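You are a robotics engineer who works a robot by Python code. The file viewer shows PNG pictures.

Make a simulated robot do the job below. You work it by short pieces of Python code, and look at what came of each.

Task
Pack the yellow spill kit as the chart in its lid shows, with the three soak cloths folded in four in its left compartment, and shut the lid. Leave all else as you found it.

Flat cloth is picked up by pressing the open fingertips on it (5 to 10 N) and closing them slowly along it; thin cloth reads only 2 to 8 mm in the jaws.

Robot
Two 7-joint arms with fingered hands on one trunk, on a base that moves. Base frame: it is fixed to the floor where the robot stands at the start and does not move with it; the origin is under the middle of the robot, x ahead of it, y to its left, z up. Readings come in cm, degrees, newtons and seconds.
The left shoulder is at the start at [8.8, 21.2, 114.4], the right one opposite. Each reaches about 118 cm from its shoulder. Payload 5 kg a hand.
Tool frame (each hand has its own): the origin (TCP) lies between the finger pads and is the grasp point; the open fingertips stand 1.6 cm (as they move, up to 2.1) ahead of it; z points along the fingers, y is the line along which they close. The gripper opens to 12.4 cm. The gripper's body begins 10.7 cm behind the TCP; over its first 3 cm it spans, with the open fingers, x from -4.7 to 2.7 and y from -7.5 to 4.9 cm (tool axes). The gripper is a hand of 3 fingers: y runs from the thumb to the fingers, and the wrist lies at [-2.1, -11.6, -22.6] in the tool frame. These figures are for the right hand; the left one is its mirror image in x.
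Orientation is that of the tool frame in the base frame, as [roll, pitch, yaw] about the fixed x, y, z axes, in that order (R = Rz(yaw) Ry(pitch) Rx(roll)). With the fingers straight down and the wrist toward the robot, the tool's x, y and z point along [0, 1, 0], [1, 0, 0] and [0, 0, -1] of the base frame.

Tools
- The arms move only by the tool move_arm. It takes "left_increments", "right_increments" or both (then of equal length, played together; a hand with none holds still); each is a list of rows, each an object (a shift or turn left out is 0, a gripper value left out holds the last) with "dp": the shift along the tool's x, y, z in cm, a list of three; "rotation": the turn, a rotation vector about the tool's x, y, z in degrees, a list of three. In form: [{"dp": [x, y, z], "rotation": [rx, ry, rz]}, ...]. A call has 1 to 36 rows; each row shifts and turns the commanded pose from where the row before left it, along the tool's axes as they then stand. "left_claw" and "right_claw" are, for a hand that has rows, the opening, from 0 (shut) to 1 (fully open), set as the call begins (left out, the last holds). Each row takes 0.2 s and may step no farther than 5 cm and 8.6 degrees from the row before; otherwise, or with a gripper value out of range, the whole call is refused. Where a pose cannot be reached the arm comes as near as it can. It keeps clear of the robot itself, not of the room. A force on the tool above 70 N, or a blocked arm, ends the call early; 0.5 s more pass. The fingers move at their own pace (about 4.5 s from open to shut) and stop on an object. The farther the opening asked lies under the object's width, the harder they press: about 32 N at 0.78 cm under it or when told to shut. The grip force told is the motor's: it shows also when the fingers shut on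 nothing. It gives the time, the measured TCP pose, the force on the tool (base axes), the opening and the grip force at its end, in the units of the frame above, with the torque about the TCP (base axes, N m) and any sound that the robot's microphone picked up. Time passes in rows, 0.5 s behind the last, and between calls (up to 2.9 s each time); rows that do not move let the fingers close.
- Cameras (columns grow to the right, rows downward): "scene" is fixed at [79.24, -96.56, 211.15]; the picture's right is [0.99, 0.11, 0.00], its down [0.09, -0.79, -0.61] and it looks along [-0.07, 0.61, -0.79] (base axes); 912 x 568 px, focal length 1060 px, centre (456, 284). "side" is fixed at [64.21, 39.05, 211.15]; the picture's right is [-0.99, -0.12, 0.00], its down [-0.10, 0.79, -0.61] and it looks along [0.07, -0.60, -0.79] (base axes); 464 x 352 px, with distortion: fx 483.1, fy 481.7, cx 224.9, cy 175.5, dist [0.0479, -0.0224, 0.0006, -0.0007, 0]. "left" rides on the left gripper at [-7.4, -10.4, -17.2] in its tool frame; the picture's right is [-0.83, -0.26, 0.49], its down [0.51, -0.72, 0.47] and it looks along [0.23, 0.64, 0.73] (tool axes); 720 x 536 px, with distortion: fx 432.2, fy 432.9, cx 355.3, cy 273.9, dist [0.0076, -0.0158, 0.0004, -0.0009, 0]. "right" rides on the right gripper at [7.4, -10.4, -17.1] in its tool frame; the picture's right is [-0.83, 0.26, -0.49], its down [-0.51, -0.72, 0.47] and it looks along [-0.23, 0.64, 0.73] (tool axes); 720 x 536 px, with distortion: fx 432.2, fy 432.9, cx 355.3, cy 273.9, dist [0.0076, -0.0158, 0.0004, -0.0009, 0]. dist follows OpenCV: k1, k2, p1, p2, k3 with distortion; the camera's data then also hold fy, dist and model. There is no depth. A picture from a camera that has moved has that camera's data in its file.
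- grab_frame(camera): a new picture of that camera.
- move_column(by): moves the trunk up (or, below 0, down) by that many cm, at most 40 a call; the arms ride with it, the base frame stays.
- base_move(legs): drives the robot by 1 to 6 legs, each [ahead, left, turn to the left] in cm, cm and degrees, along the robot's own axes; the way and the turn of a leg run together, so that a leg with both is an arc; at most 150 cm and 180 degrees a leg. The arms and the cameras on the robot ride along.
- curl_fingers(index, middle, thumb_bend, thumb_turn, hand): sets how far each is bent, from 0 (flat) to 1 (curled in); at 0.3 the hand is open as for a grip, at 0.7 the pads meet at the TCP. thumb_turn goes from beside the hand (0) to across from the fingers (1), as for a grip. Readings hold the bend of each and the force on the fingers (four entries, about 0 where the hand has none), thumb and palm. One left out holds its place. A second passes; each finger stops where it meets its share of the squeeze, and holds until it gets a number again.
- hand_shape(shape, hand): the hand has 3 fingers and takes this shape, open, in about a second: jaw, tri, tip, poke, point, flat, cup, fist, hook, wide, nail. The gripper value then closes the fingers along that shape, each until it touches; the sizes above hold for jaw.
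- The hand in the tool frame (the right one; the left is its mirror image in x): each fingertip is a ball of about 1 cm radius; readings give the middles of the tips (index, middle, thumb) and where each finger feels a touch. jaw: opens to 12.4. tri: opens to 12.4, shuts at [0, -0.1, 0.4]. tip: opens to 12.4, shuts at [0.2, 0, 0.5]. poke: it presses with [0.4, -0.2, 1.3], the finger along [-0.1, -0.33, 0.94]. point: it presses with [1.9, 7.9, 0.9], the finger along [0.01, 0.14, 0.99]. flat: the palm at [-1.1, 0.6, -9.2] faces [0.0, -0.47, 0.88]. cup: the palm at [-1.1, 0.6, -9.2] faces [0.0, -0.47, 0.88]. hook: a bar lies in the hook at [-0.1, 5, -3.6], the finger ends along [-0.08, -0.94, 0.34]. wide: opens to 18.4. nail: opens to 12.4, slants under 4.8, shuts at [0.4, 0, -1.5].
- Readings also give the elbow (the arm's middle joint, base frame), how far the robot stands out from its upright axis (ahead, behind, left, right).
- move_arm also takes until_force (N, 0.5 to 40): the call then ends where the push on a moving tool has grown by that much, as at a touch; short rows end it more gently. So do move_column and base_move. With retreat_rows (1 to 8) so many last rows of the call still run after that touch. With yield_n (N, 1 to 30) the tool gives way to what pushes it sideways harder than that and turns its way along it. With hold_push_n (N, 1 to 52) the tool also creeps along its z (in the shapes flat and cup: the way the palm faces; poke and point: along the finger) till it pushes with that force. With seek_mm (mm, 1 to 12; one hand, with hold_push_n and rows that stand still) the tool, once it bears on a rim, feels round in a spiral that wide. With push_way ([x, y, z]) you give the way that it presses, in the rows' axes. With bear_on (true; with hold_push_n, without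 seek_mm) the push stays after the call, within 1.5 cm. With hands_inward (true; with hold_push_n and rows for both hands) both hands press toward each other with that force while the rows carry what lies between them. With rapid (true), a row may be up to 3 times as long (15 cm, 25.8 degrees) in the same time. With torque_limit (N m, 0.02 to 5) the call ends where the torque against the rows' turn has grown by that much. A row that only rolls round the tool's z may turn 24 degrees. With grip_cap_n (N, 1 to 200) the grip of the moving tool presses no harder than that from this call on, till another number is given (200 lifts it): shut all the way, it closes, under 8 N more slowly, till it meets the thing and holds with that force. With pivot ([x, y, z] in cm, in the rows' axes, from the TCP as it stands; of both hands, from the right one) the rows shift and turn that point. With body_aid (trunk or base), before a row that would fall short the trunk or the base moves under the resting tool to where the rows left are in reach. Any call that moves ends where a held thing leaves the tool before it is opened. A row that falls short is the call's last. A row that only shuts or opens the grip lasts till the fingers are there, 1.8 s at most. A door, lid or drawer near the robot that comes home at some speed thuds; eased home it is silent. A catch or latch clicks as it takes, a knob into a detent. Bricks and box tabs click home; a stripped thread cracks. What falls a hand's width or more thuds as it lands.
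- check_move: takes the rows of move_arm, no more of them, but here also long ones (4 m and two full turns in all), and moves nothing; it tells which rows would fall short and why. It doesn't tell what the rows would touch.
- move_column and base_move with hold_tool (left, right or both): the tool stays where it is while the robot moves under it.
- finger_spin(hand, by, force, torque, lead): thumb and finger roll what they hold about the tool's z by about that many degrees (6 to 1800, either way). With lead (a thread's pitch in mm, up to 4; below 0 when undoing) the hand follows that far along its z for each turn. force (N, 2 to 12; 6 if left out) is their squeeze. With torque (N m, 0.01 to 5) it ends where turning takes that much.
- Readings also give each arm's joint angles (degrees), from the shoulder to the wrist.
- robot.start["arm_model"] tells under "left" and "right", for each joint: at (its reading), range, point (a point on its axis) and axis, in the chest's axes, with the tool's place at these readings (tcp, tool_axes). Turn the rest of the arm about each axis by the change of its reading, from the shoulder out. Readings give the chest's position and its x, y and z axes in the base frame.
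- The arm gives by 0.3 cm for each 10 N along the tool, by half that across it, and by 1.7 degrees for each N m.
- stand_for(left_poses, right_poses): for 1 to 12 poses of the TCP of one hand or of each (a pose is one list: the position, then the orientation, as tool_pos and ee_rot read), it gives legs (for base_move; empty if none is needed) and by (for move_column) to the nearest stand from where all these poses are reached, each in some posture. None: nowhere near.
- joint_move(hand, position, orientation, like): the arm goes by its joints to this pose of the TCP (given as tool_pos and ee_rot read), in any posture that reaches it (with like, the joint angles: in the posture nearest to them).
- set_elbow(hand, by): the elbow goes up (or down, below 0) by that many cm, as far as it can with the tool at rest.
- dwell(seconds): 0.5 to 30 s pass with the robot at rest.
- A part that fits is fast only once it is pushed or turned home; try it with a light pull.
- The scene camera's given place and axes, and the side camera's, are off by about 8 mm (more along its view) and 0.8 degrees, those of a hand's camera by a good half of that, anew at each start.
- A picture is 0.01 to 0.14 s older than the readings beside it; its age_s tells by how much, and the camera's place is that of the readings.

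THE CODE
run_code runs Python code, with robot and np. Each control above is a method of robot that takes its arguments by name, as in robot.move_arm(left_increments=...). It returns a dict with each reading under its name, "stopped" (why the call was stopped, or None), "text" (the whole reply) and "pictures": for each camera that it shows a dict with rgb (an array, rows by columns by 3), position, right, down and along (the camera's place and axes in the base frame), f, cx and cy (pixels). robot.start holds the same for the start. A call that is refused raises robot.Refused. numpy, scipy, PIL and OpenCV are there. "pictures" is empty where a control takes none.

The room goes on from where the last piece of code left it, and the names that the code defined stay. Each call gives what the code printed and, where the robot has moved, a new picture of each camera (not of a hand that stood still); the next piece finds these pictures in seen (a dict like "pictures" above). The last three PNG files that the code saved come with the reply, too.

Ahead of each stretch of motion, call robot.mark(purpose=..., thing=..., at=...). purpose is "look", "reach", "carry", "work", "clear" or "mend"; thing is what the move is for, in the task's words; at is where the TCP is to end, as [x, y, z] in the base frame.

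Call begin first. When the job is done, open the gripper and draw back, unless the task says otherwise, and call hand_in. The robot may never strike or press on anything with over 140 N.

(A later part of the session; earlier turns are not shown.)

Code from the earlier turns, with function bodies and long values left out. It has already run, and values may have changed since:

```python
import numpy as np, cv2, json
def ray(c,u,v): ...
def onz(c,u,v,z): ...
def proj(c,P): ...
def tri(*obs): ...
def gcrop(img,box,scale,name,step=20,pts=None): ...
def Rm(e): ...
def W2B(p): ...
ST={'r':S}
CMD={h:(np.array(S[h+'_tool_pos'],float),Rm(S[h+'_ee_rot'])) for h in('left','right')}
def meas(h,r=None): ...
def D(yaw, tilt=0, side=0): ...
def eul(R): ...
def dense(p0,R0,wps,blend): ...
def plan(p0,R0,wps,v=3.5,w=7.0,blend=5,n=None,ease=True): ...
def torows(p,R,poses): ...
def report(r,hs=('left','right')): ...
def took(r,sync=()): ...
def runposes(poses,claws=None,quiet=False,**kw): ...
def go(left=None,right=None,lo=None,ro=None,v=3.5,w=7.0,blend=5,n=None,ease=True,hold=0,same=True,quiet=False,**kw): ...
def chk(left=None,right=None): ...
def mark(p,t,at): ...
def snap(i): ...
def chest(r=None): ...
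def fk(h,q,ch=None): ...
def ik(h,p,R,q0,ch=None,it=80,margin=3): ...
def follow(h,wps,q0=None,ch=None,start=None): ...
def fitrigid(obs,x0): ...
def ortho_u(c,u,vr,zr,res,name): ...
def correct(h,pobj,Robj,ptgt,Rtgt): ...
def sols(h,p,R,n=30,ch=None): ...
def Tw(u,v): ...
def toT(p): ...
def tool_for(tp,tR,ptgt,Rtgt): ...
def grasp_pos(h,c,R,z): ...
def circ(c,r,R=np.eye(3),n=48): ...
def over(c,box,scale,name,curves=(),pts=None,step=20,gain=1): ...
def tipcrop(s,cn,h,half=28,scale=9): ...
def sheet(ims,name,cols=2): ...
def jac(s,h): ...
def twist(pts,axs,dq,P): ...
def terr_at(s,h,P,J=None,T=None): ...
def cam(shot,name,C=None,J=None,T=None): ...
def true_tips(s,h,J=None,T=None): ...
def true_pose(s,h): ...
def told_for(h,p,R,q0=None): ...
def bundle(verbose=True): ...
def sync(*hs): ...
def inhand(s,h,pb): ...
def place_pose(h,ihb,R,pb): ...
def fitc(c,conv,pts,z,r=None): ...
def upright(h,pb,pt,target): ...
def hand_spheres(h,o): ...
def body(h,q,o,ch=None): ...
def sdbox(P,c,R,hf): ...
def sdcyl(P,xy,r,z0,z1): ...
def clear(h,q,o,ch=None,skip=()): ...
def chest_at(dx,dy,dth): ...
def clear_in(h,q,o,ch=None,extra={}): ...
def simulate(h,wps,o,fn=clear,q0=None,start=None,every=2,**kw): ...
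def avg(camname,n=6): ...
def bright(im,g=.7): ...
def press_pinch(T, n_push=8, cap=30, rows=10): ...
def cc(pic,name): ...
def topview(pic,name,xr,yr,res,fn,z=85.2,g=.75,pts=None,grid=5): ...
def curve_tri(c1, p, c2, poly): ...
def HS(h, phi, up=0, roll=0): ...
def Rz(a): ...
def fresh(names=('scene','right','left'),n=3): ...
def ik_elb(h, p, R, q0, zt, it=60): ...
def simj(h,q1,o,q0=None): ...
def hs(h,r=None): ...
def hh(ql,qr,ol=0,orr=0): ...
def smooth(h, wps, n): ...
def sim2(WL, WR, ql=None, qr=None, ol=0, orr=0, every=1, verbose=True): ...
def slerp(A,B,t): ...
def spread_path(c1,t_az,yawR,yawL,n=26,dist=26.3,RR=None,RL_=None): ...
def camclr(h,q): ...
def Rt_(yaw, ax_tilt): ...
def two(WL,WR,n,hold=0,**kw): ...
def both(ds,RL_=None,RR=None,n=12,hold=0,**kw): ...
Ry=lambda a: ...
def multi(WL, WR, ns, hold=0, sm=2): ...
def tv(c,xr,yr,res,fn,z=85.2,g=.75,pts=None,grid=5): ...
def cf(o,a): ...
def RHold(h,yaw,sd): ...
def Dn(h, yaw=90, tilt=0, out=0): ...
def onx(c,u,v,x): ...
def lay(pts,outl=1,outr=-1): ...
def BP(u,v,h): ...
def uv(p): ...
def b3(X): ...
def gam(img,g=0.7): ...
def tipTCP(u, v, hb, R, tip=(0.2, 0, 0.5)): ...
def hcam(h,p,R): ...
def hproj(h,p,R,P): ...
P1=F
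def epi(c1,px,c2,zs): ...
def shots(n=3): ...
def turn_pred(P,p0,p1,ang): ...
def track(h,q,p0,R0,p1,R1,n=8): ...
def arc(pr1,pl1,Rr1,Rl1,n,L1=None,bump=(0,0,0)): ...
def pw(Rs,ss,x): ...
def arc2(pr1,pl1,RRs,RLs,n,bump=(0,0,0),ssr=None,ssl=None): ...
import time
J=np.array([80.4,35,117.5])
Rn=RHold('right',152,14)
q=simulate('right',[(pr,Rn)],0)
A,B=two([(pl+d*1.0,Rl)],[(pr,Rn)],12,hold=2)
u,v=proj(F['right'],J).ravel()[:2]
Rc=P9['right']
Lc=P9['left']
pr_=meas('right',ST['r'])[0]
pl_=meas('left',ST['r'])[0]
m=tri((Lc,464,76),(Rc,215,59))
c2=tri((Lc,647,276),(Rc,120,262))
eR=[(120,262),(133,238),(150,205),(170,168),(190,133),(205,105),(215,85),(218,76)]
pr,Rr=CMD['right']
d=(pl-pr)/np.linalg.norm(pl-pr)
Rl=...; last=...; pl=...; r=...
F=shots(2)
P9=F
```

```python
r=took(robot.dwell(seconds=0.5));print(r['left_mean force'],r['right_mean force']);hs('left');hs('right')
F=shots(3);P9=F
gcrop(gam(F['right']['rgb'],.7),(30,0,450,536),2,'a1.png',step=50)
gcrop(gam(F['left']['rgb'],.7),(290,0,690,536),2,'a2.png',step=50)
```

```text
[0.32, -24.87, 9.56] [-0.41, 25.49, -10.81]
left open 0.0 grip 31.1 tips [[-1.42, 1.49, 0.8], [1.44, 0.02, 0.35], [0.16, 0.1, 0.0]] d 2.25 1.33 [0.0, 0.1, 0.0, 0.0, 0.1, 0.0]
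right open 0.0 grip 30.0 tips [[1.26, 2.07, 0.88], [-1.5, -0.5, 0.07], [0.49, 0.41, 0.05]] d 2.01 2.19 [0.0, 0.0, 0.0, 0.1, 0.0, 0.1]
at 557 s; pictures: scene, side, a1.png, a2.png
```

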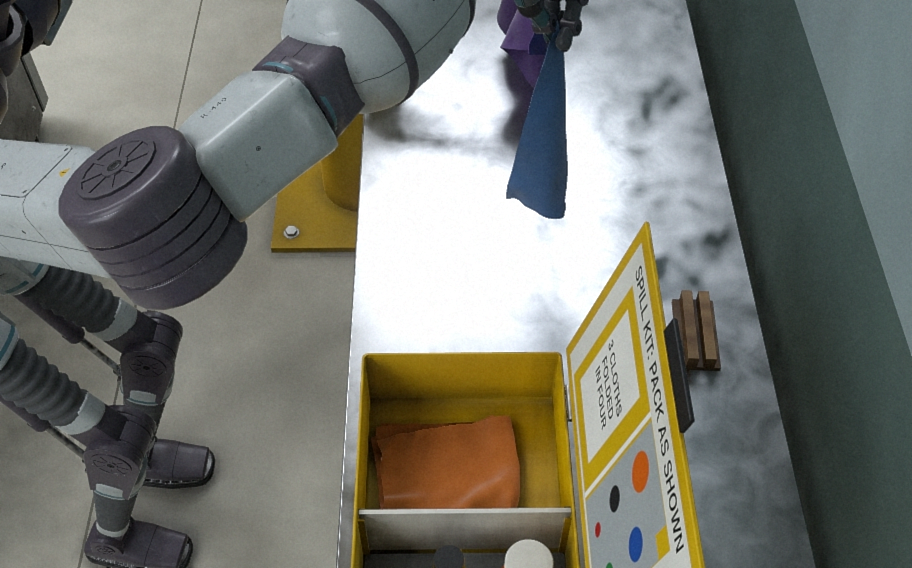

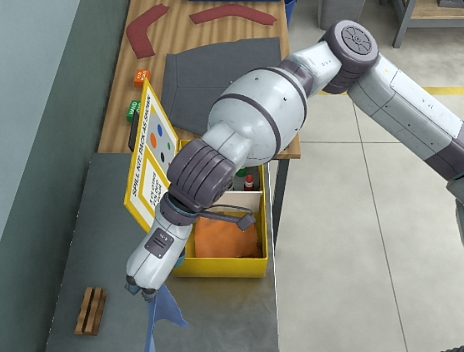

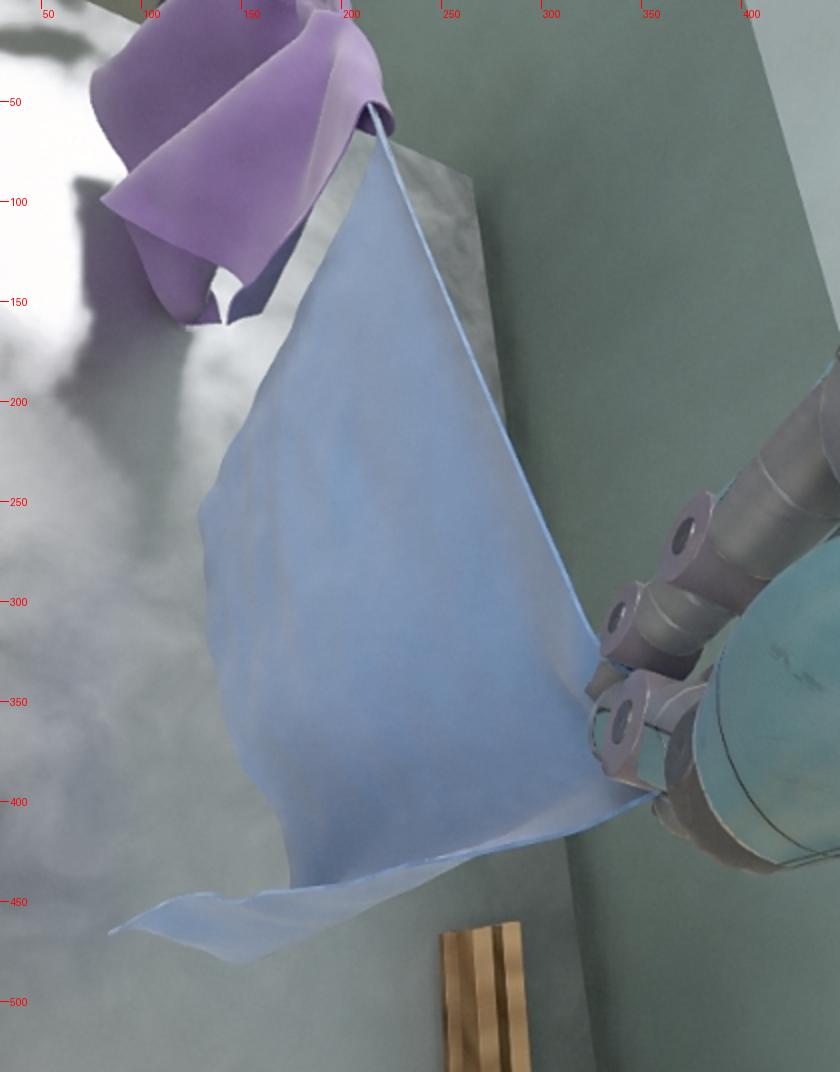

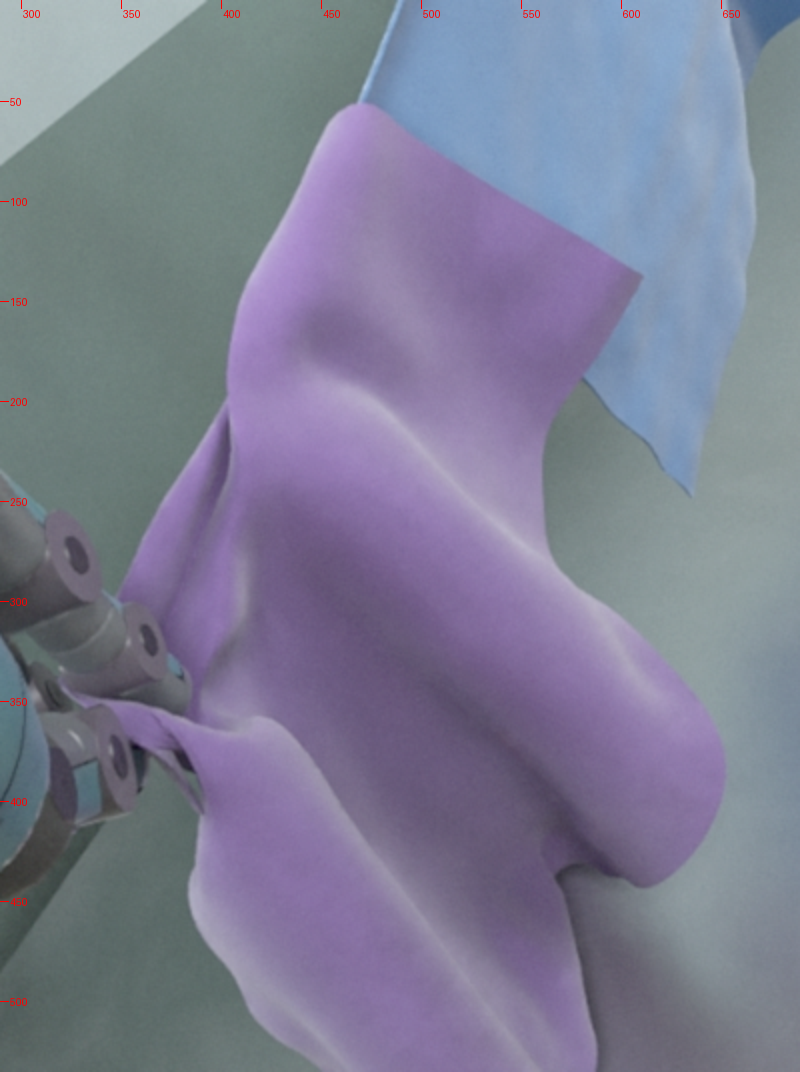

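```python
pl,Rl=CMD['left'];pr,Rr=CMD['right'];d=(pl-pr)/np.linalg.norm(pl-pr)
RL1=D(80,45);RR1=RHold('right',160,50)
WL=[(pl-d*8.5,Rl),(np.array([80,34,110.]),slerp(Rl,RL1,.6)),(np.array([80,22,109.]),RL1)]
WR=[(pr,Rr),(np.array([82,4,139.]),slerp(Rr,RR1,.55)),(np.array([82,7,146.]),RR1)]
A,B=multi(WL,WR,[6,7,7],hold=1)
print(max(np.linalg.norm(a[0]-b[0]) for a,b in zip(A[6:],B[6:])))
ql,qr=sim2(A,B,every=30);print(camclr('left',ql),camclr('right',qr),hproj('left',WL[-1][0],RL1,[81,9,111.5]))
mark('mend','purple soak cloth',WL[-1][0])
runposes({'left':A,'right':B});hs('left');hs('right')
F=shots(1);P10=F
```

```text
50.63848730784495
0 L [ 79.  56. 109.] [ 69.  80. -38.  85. 122. -49. -48.] [ 21.  66. 121.] R [ 82.   1. 131.] [142.  30. -96.  91. 101. -60.  -3.] [ 50. -44. 146.] hh 49.2
22 L [ 80.  22. 109.] [ 54.  59. -33. 127.   7. -47.  59.] [ 27.  59. 106.] R [ 82.   7. 146.] [155.  23. -98.  95.  80. -57.  -4.] [ 46. -39. 156.] hh 28.0
{'ikL': (-0.0, 0), 'ikR': (-0.0, 0)}
10.0 6.0 [546. 175.]
left pos [ 80.33  22.31 108.66] rot [135.2  -0.4  80.8] F [ 0.4  0.8 -0.8] T [-0.07 -0.09 -0.18] open 0.0 grip 29.9 elb [ 27.  59. 106.] q [ 56.  60. -35. 127.   6. -47.  60.]
right pos [ 82.02   7.79 145.55] rot [178.6  49.5 158.3] F [-2.3  0.  -0.9] T [ 0.03 -0.3  -0.09] open 0.0 grip 29.9 elb [ 47. -39. 154.] q [152.  23. -95.  95.  77. -60.  -3.]
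  | left joints allow a turn about the tool's z of: [40.0, -130.0] | right joints allow a turn about the tool's z of: [170.0, -160.0]
  off target left [ 0.33  0.31 -0.34]
  off target right [ 0.02  0.79 -0.45]
left open 0.0 grip 29.9 tips [[-1.07, 1.19, 0.7], [1.47, -0.01, 0.33], [0.14, -0.07, 0.0]] d 1.88 1.37 [0.1, 0.1, 0.1, 0.0, 0.0, 0.1]
right open 0.0 grip 29.9 tips [[1.2, 1.7, 0.89], [-1.38, -0.65, 0.01], [0.47, 0.24, 0.0]] d 1.86 2.05 [0.0, 0.0, 0.0, 0.0, 0.0, 0.0]
at 563 s; pictures: scene, right, left, side
```

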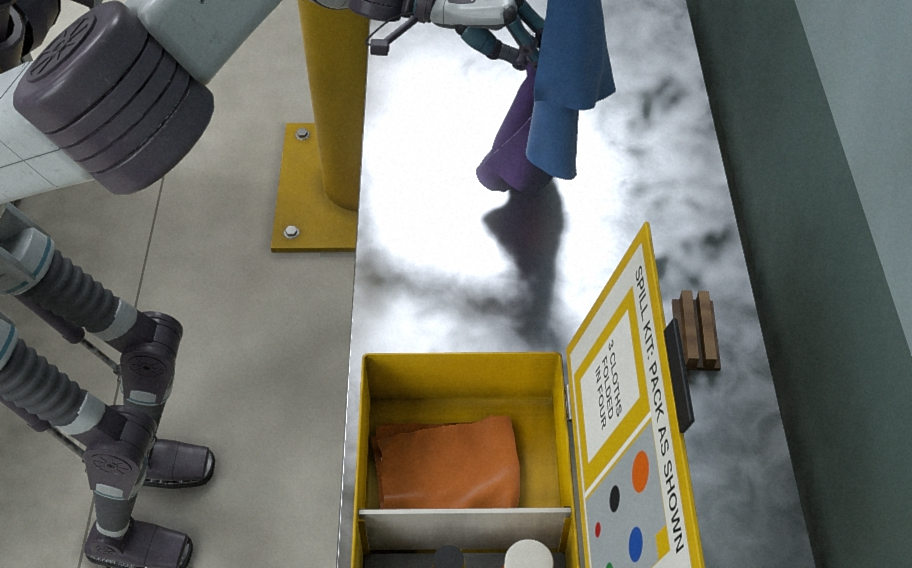

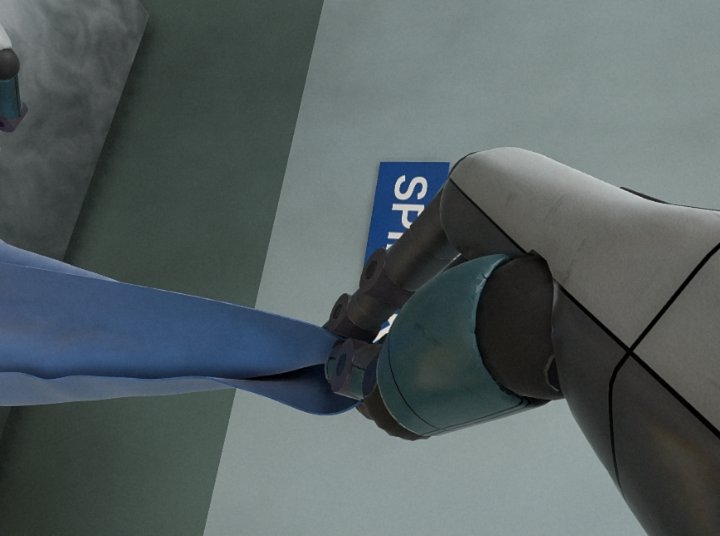

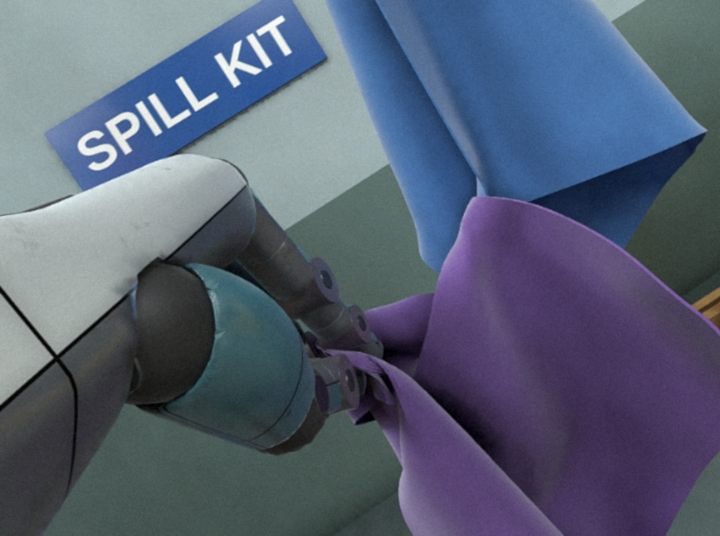

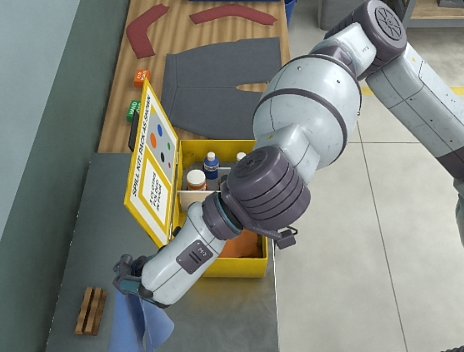

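```python
F=shots(4);P10=F
gcrop(gam(F['left']['rgb'],.7),(410,130,570,290),7,'a1.png',step=10)
gcrop(gam(F['left']['rgb'],.7),(300,0,720,536),2,'a2.png',step=50)
gcrop(gam(F['scene']['rgb'],.5),(450,0,640,220),5,'a3.png',step=20)
```

```text
at 564 s; pictures: a1.png, a2.png, a3.png
```

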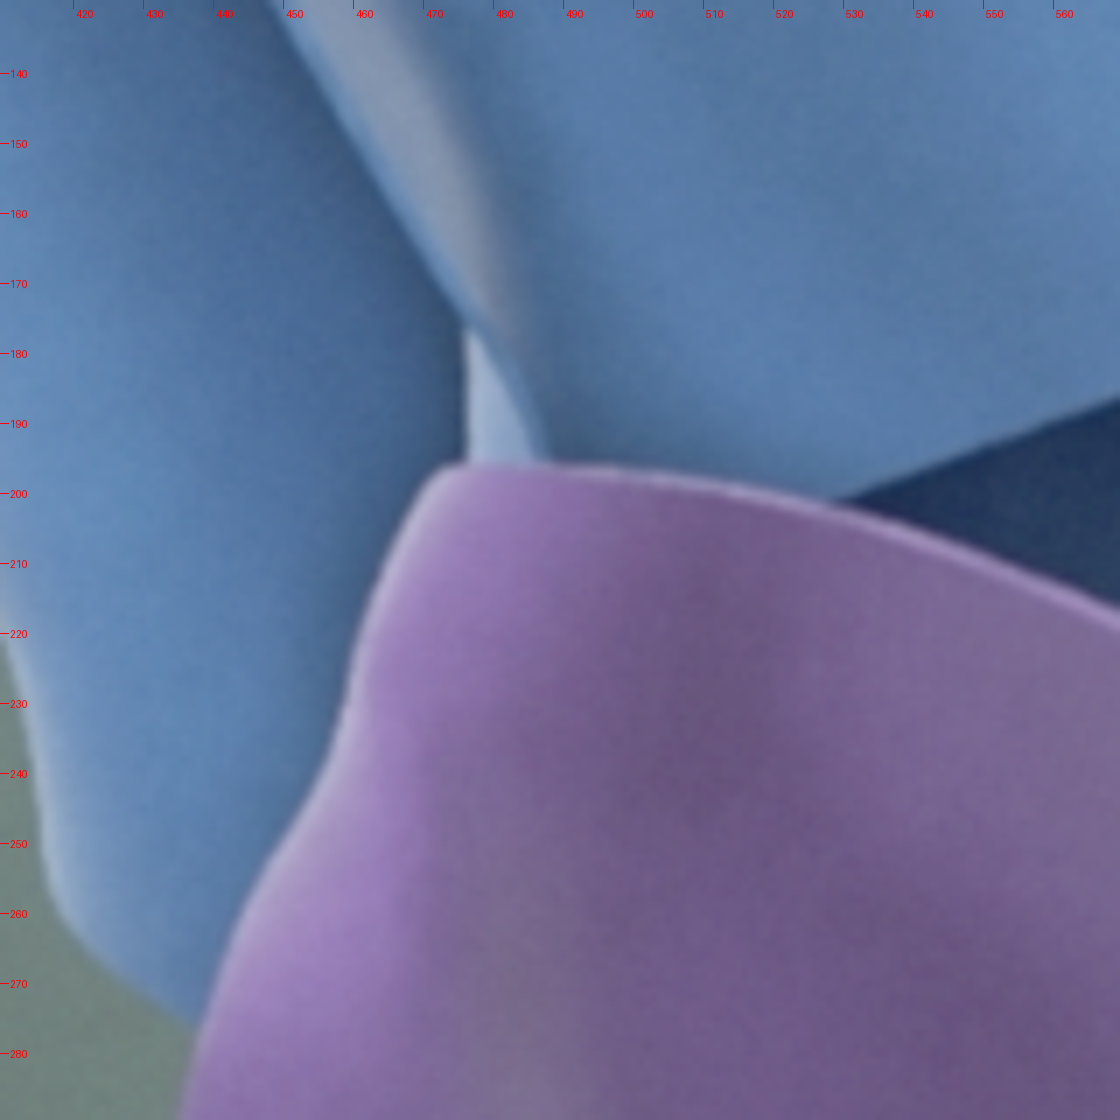

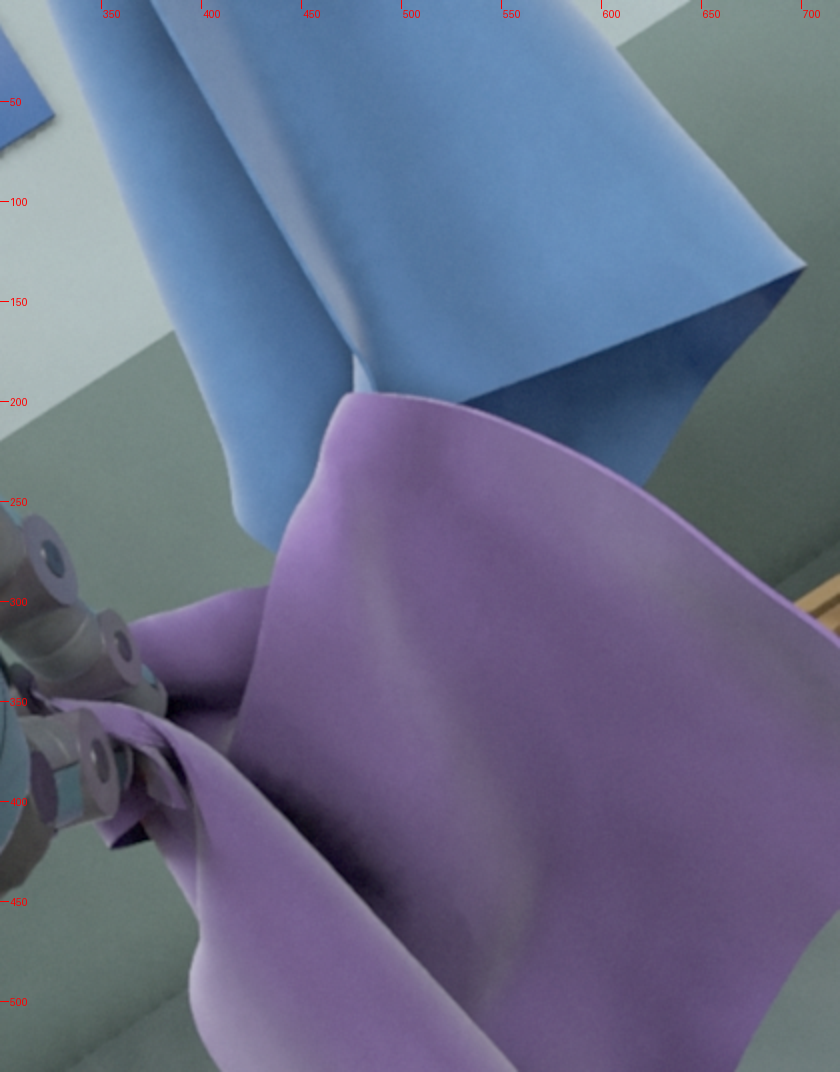

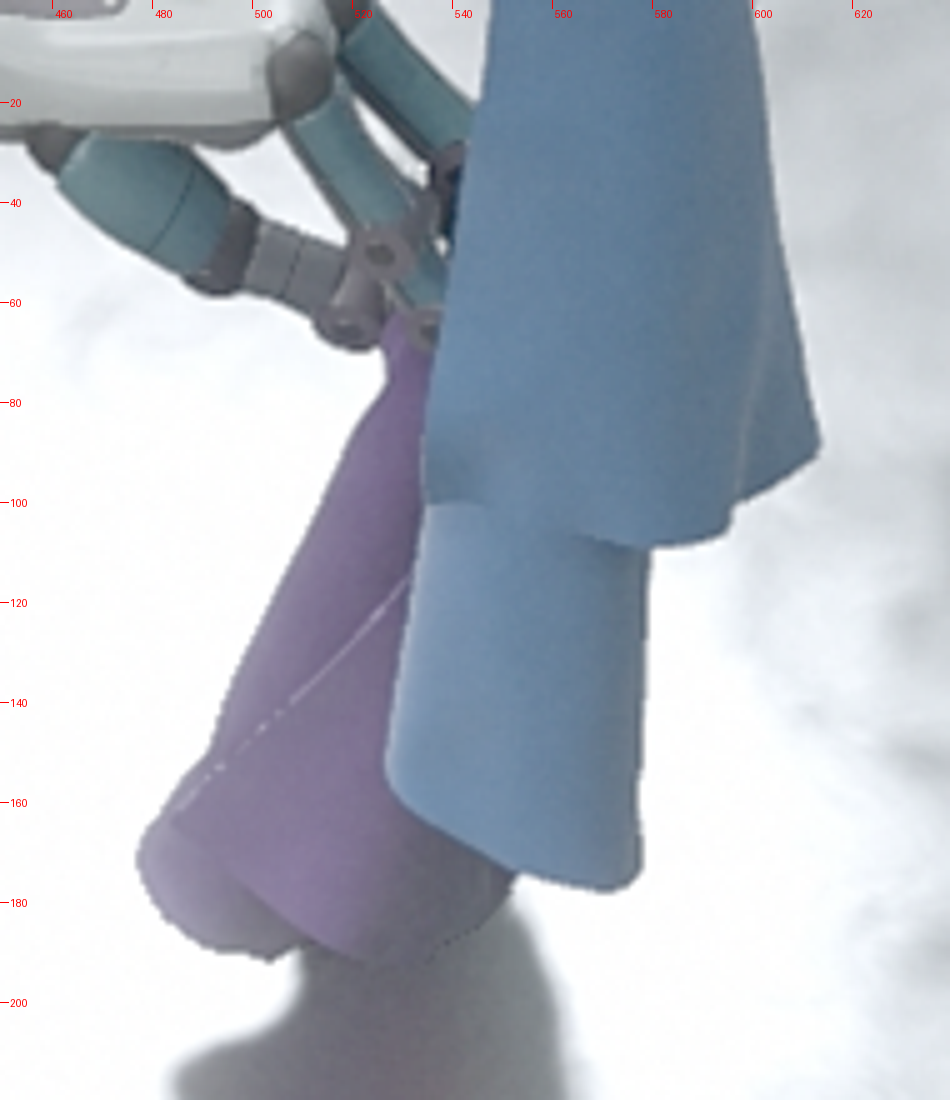

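```python
pl,Rl=CMD['left']
mark('clear','purple soak cloth',pl+[-2,3,3])
go(left=[],n=5,lo=4.5,quiet=True)
go(left=[(pl+[-2,3,3],D(80,35))],n=8,hold=4);hs('left')
F=shots(1);P11=F
```

```text
left pos [ 78.36  25.22 111.67] rot [145.4  -0.4  80.7] F [ 0.5  0.4 -0.8] T [-0.08 -0.07 -0.1 ] open 4.45 grip 0.1 elb [ 27.  62. 112.] q [ 64.  66. -36. 128.  27. -54.  53.]
  | left joints allow a turn about the tool's z of: [220.0, -70.0]
  off target left [ 0.36  0.22 -0.33]
left open 4.45 grip 0.1 tips [[-0.89, 3.16, 0.51], [1.58, 3.23, 0.52], [-0.05, -3.32, 0.36]] d 6.54 6.75 [0.0, 0.0, 0.0, 0.0, 0.1, 0.1]
at 569 s; pictures: scene, left, side
```

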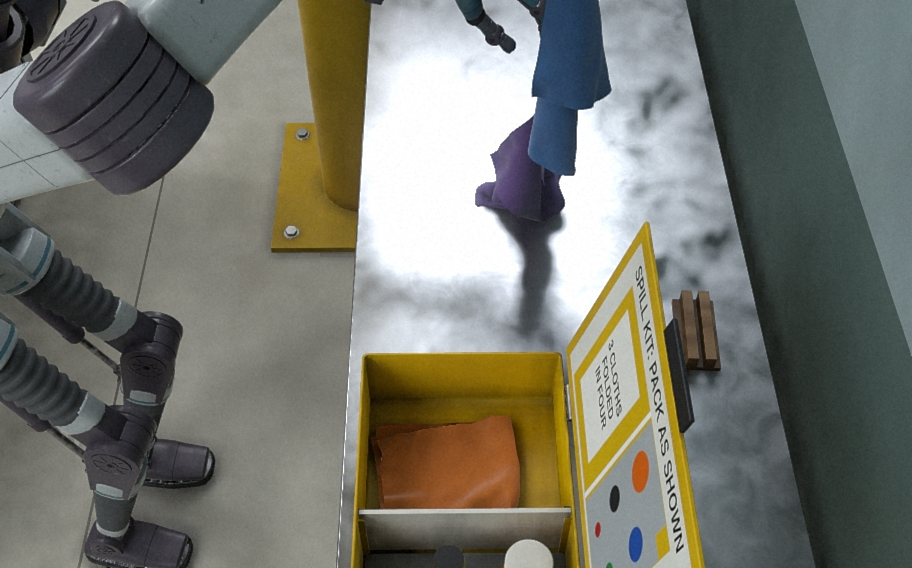

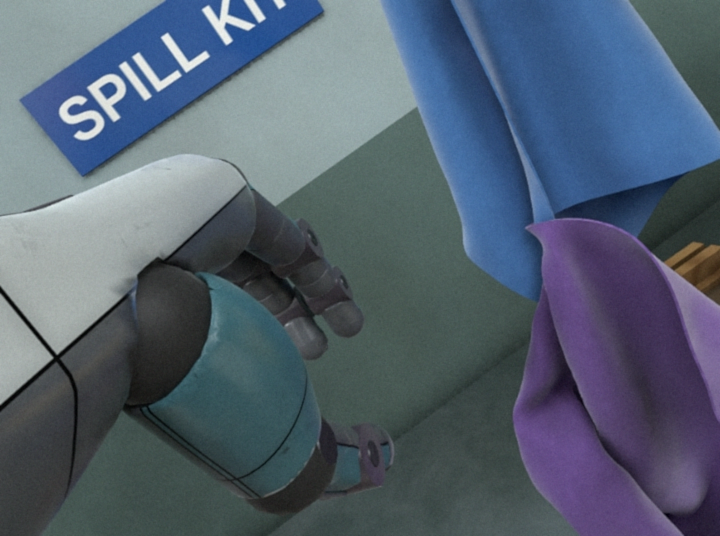

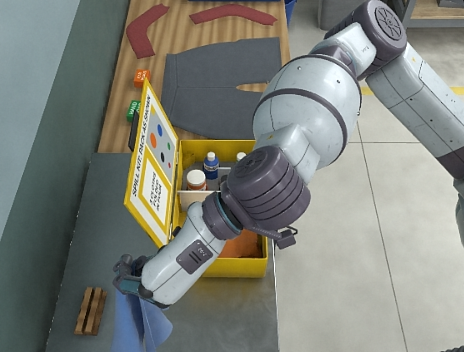

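```python
F=shots(3);P11=F
gcrop(gam(F['left']['rgb'],.7),(300,0,720,536),2,'a2.png',step=50)
gcrop(gam(F['scene']['rgb'],.5),(450,0,660,260),4,'a3.png',step=20)
```

```text
at 569 s; pictures: a2.png, a3.png
```

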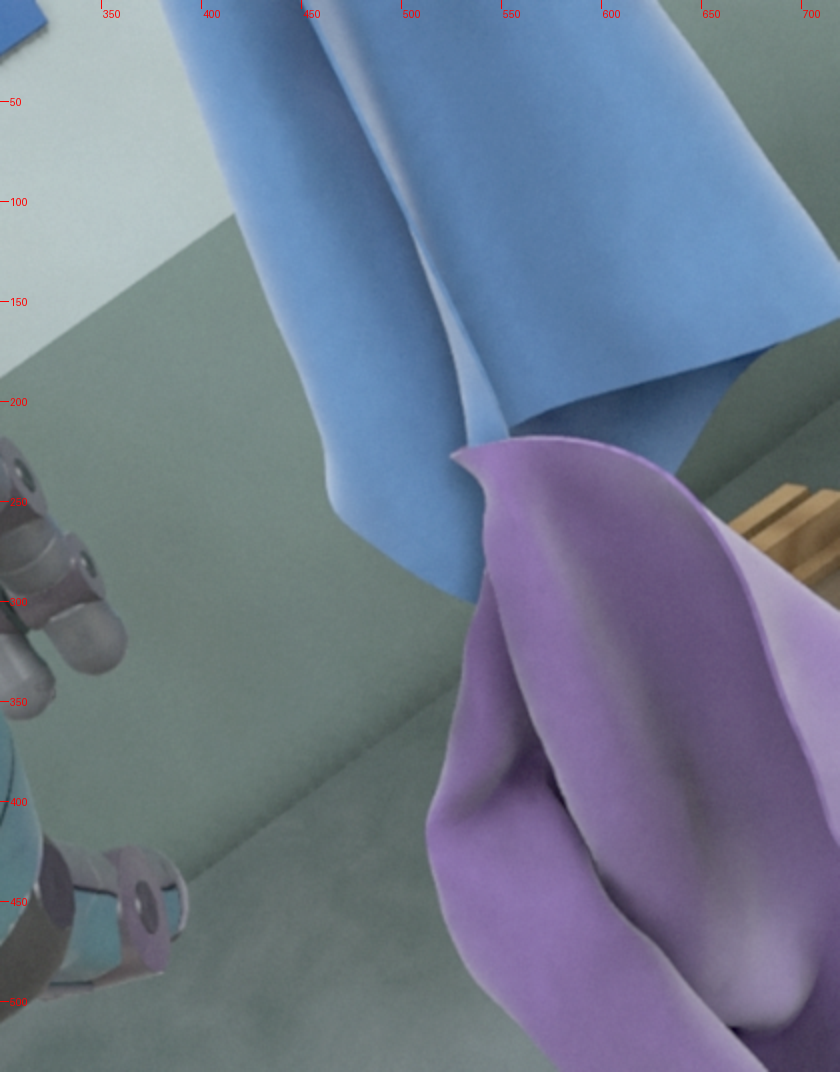

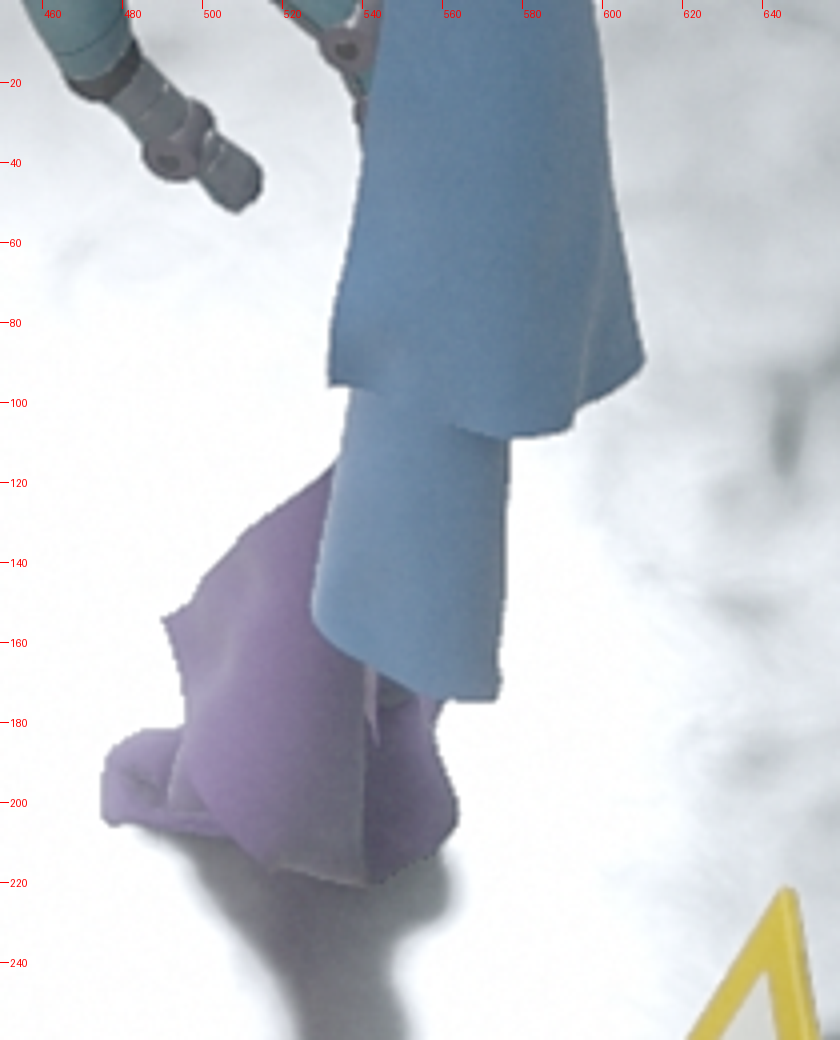

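```python
gcrop(gam(P1['left']['rgb'],.7),(350,330,470,450),9,'a1.png',step=10)
gcrop(gam(P1['right']['rgb'],.6),(0,70,110,150),10,'a2.png',step=10)
t0=time.time();r=took(robot.dwell(seconds=0.5));print(time.time()-t0)
F=shots(6);P11=F
gcrop(gam(F['left']['rgb'],.7),(490,170,630,330),7,'a3.png',step=10)
print(F['left']['position'])
print(onz(P1['left'],413,387,86.5),onz(P1['left'],413,387,87.5))
```

```text
0.5603349208831787
[ 59.39  20.51 120.04]
[96.16 45.82 86.5 ] [95.42 45.65 87.5 ]
at 569 s; pictures: scene, side, a1.png, a2.png, a3.png
```

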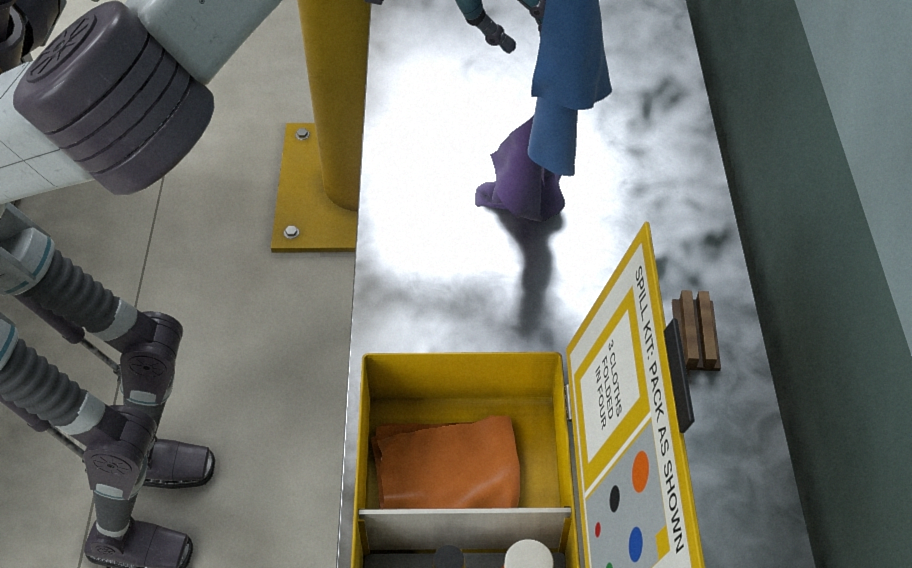

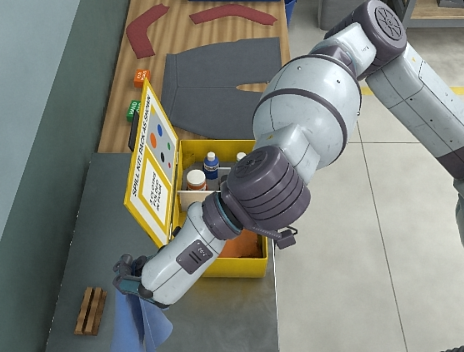

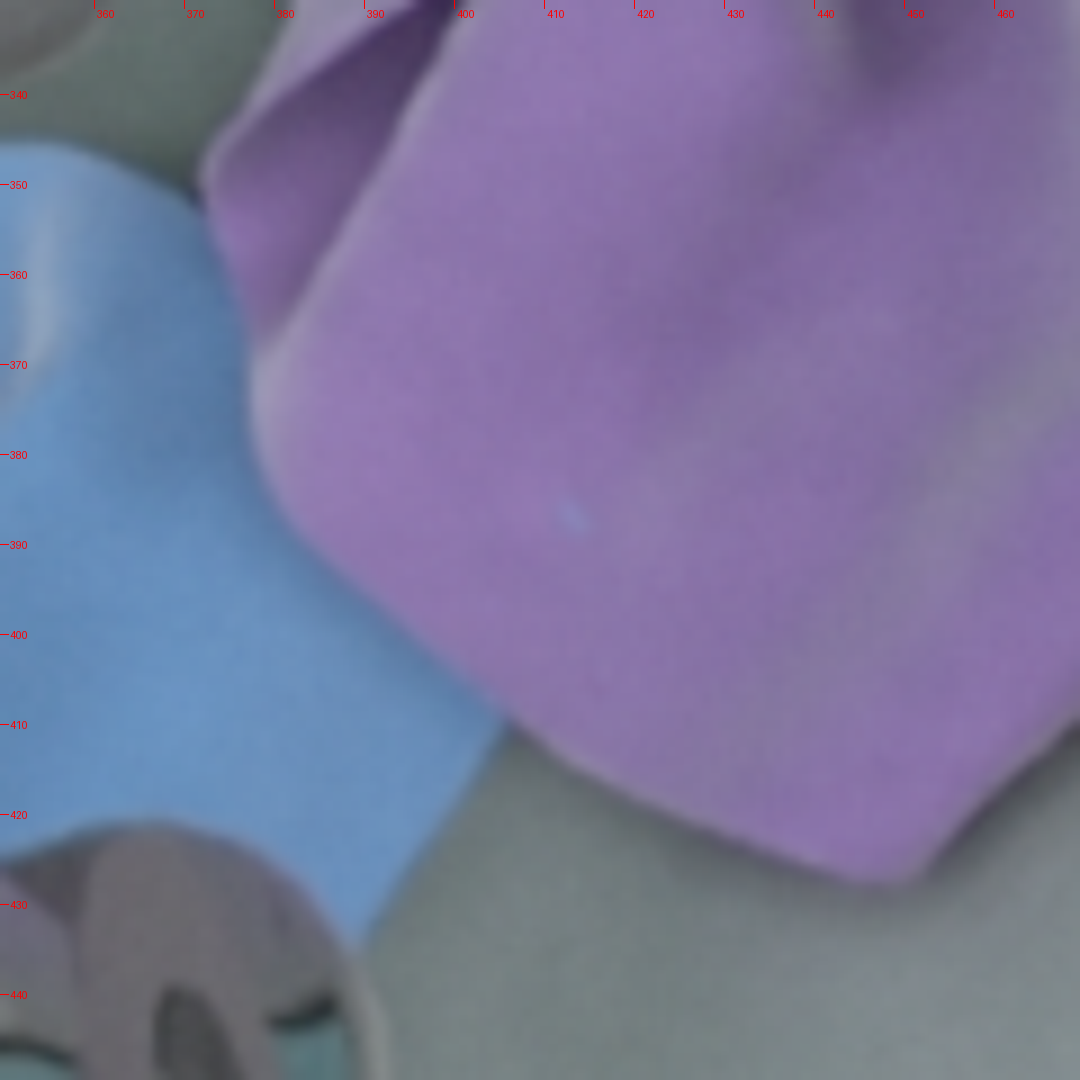

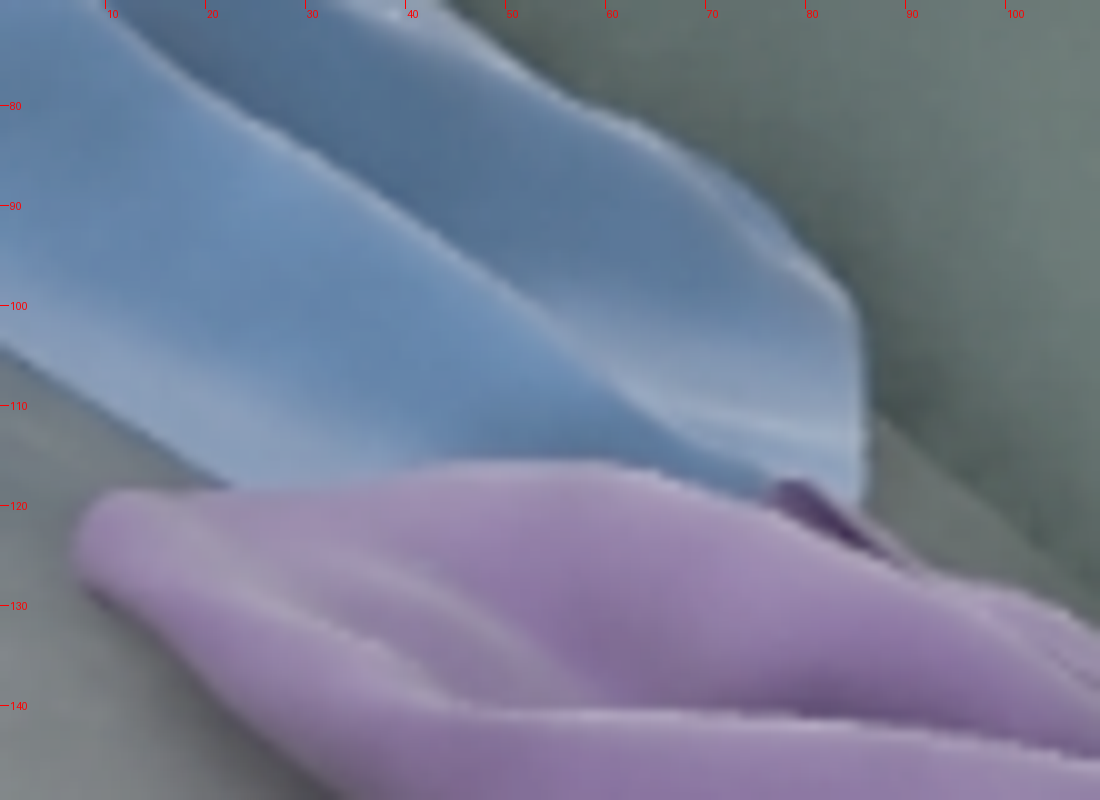

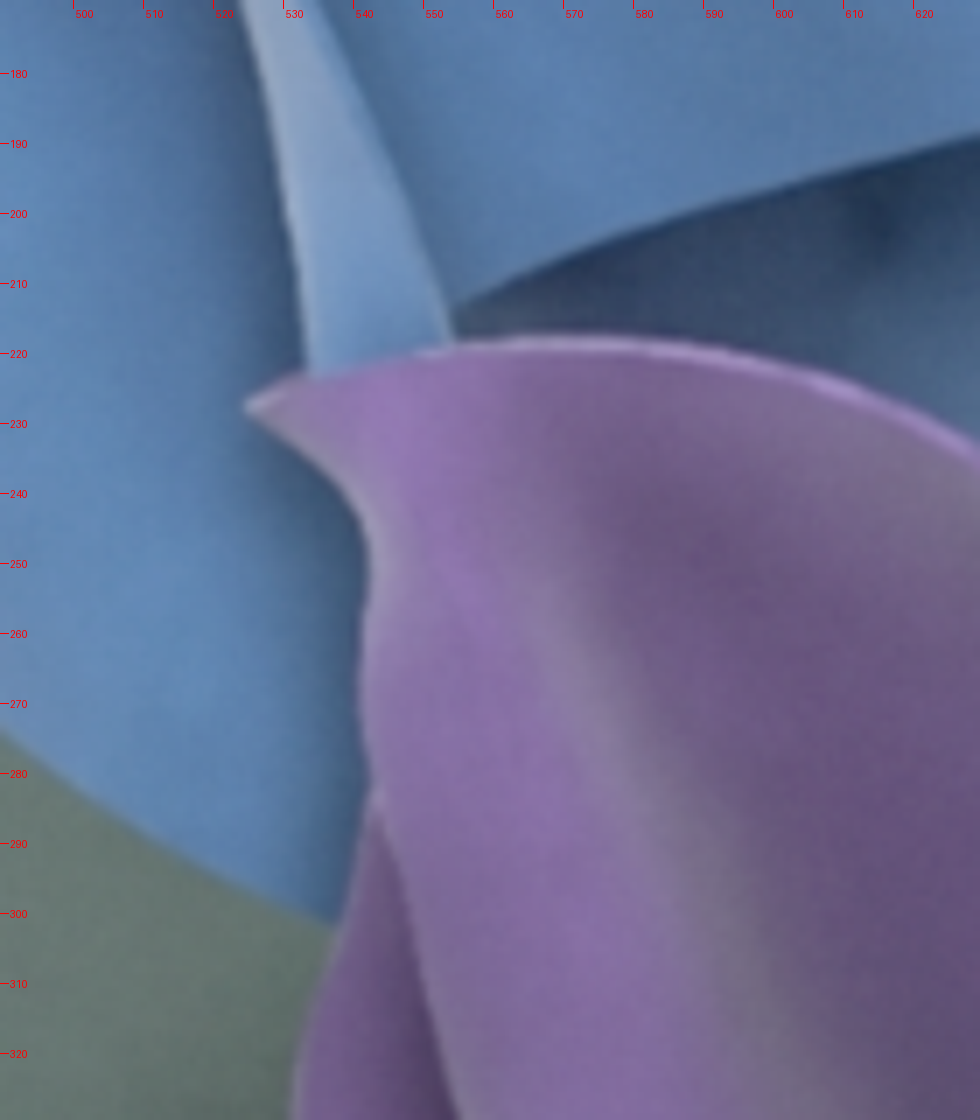

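```python
S=P11['scene'];Lc=P11['left']
eS=[(545,105),(533,115),(520,126),(510,134),(500,146),(490,154)]
for px in [(560,218),(600,220),(635,238),(660,265),(678,310),(695,360),(718,420)]: print('edge',px,curve_tri(Lc,px,S,eS))
print('blue',tri((Lc,553,214),(S,532,96)))
for z in (114,112,110,108): print(z,onz(Lc,545,222,z).round(1),onz(Lc,565,290,z-4).round(1))
gcrop(gam(S['rgb'],.45),(460,80,600,240),7,'a1.png',step=10)
gcrop(gam(Lc['rgb'],.6),(440,100,720,536),2.6,'a2.png',step=25)
```

```text
edge (560, 218) (array([ 81.48,  11.35, 111.02]), 0.02)
edge (600, 220) (array([ 80.11,  10.22, 110.29]), 0.0)
edge (635, 238) (array([ 78.87,   9.76, 109.09]), 0.0)
edge (660, 265) (array([ 77.91,   9.83, 107.78]), 0.02)
edge (678, 310) (array([ 76.99,  10.49, 105.91]), 0.0)
edge (695, 360) (array([ 76.24,  11.21, 103.82]), 0.01)
edge (718, 420) (array([ 75.2 ,  12.02, 101.43]), 0.01)
blue (array([ 79.81,  12.19, 112.01]), [0.06, 0.06])
114 [ 74.6  14.7 114. ] [ 76.8  14.6 110. ]
112 [ 79.7  12.8 112. ] [ 80.3  13.4 108. ]
110 [ 84.7  10.9 110. ] [ 83.7  12.2 106. ]
108 [ 89.8   9.  108. ] [ 87.2  11.  104. ]
at 569 s; pictures: a1.png, a2.png
```

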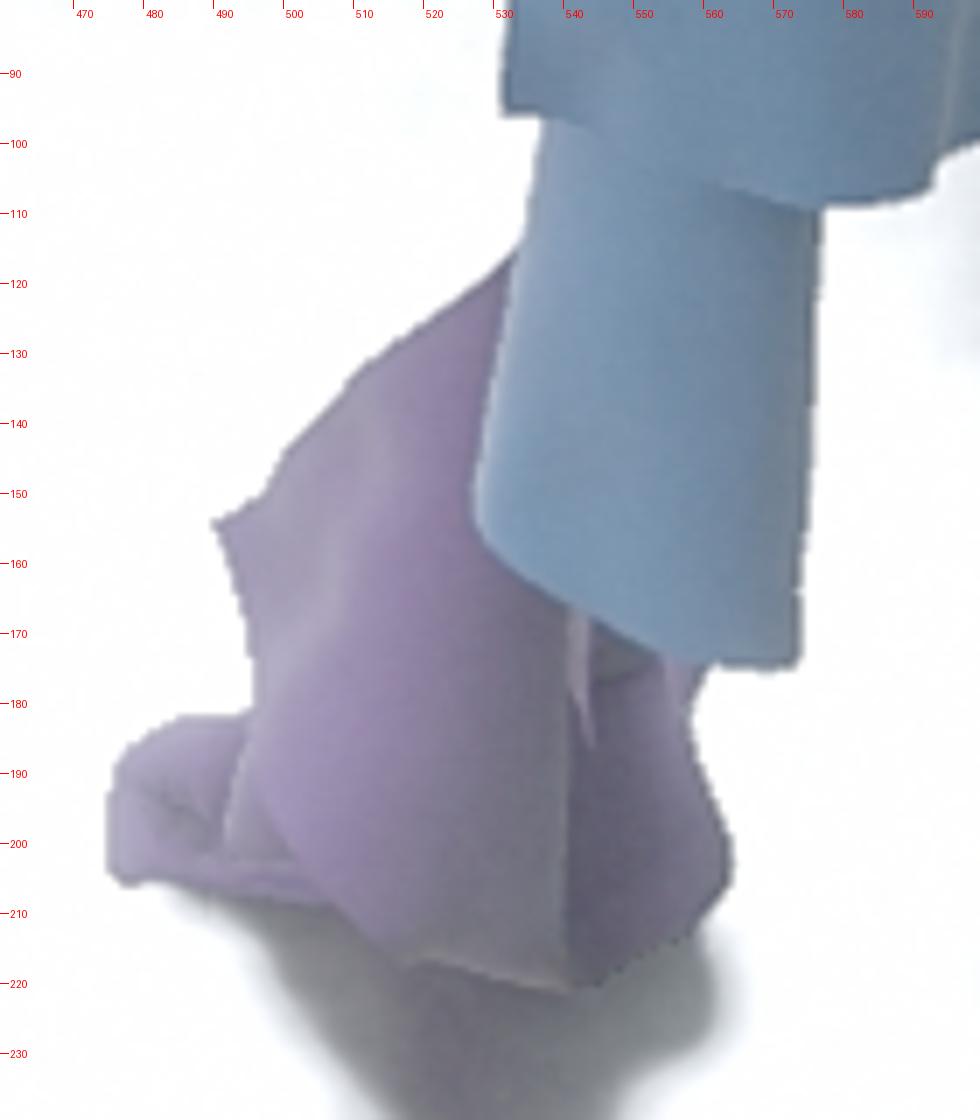

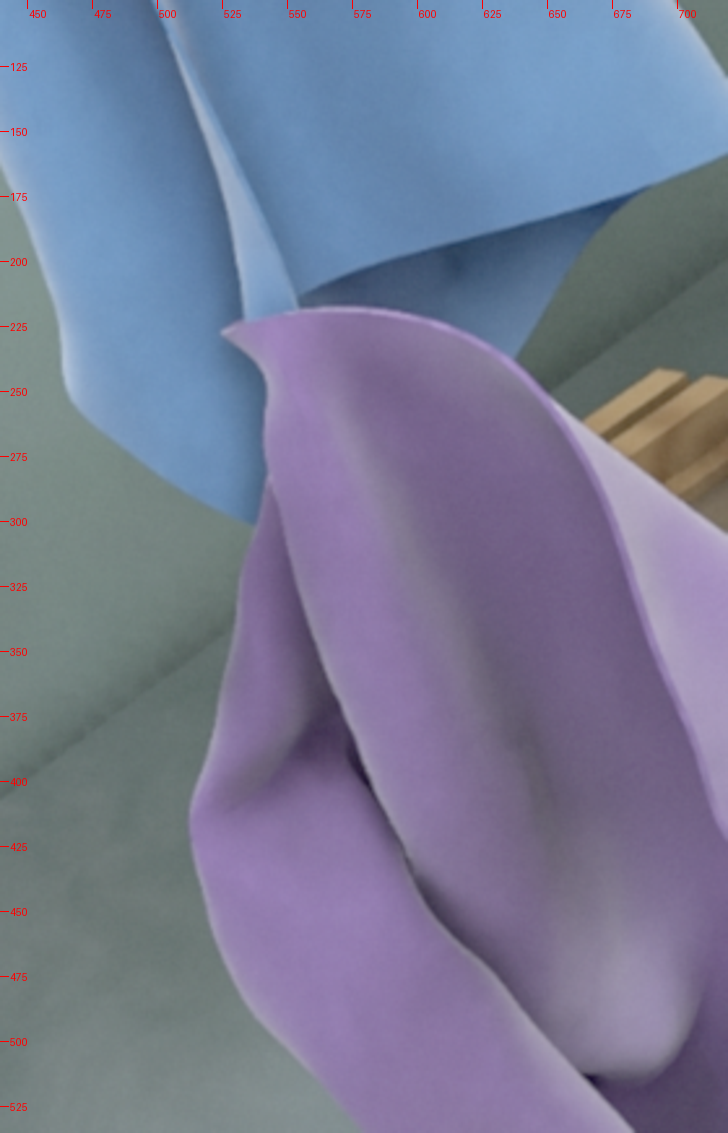

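```python
Rg=RHold('left',22,55);g=np.array([78.3,11.8,104.3]);pre=g-Rg[:,2]*8
print(Rg.round(2),pre)
W=[(np.array([72,18,111.]),slerp(CMD['left'][1],Rg,.55)),(pre,Rg)]
q=simulate('left',W,4.5);print(camclr('left',q),hh(q,np.array(ST['r']['right_joint angles'],float),4.5,0),hproj('left',pre,Rg,[[81.3,11.8,110.5],g,[74.6,12,100]]))
q=simulate('left',[(g,Rg)],4.5,q0=q,start=(pre,Rg));print(camclr('left',q))
```

```text
[[ 0.53  0.37  0.76]
 [ 0.21 -0.93  0.31]
 [ 0.82  0.   -0.57]] [ 72.22   9.35 108.89]
{'ik': (np.float64(-0.0), [78.0, 25.0, 112.0])} q [ 85.  52. -62. 136.  27. -70.  -7.] elb [ 40.  55. 113.]
5.4 23.0 [[309. 430.]
 [412. 405.]
 [503. 387.]]
{'ik': (np.float64(-0.0), [74.0, 10.0, 107.0])} q [ 82.  53. -63. 127.  25. -60. -10.] elb [ 39.  55. 111.]
5.8
at 569 s; pictures: none, as the robot has not moved
```

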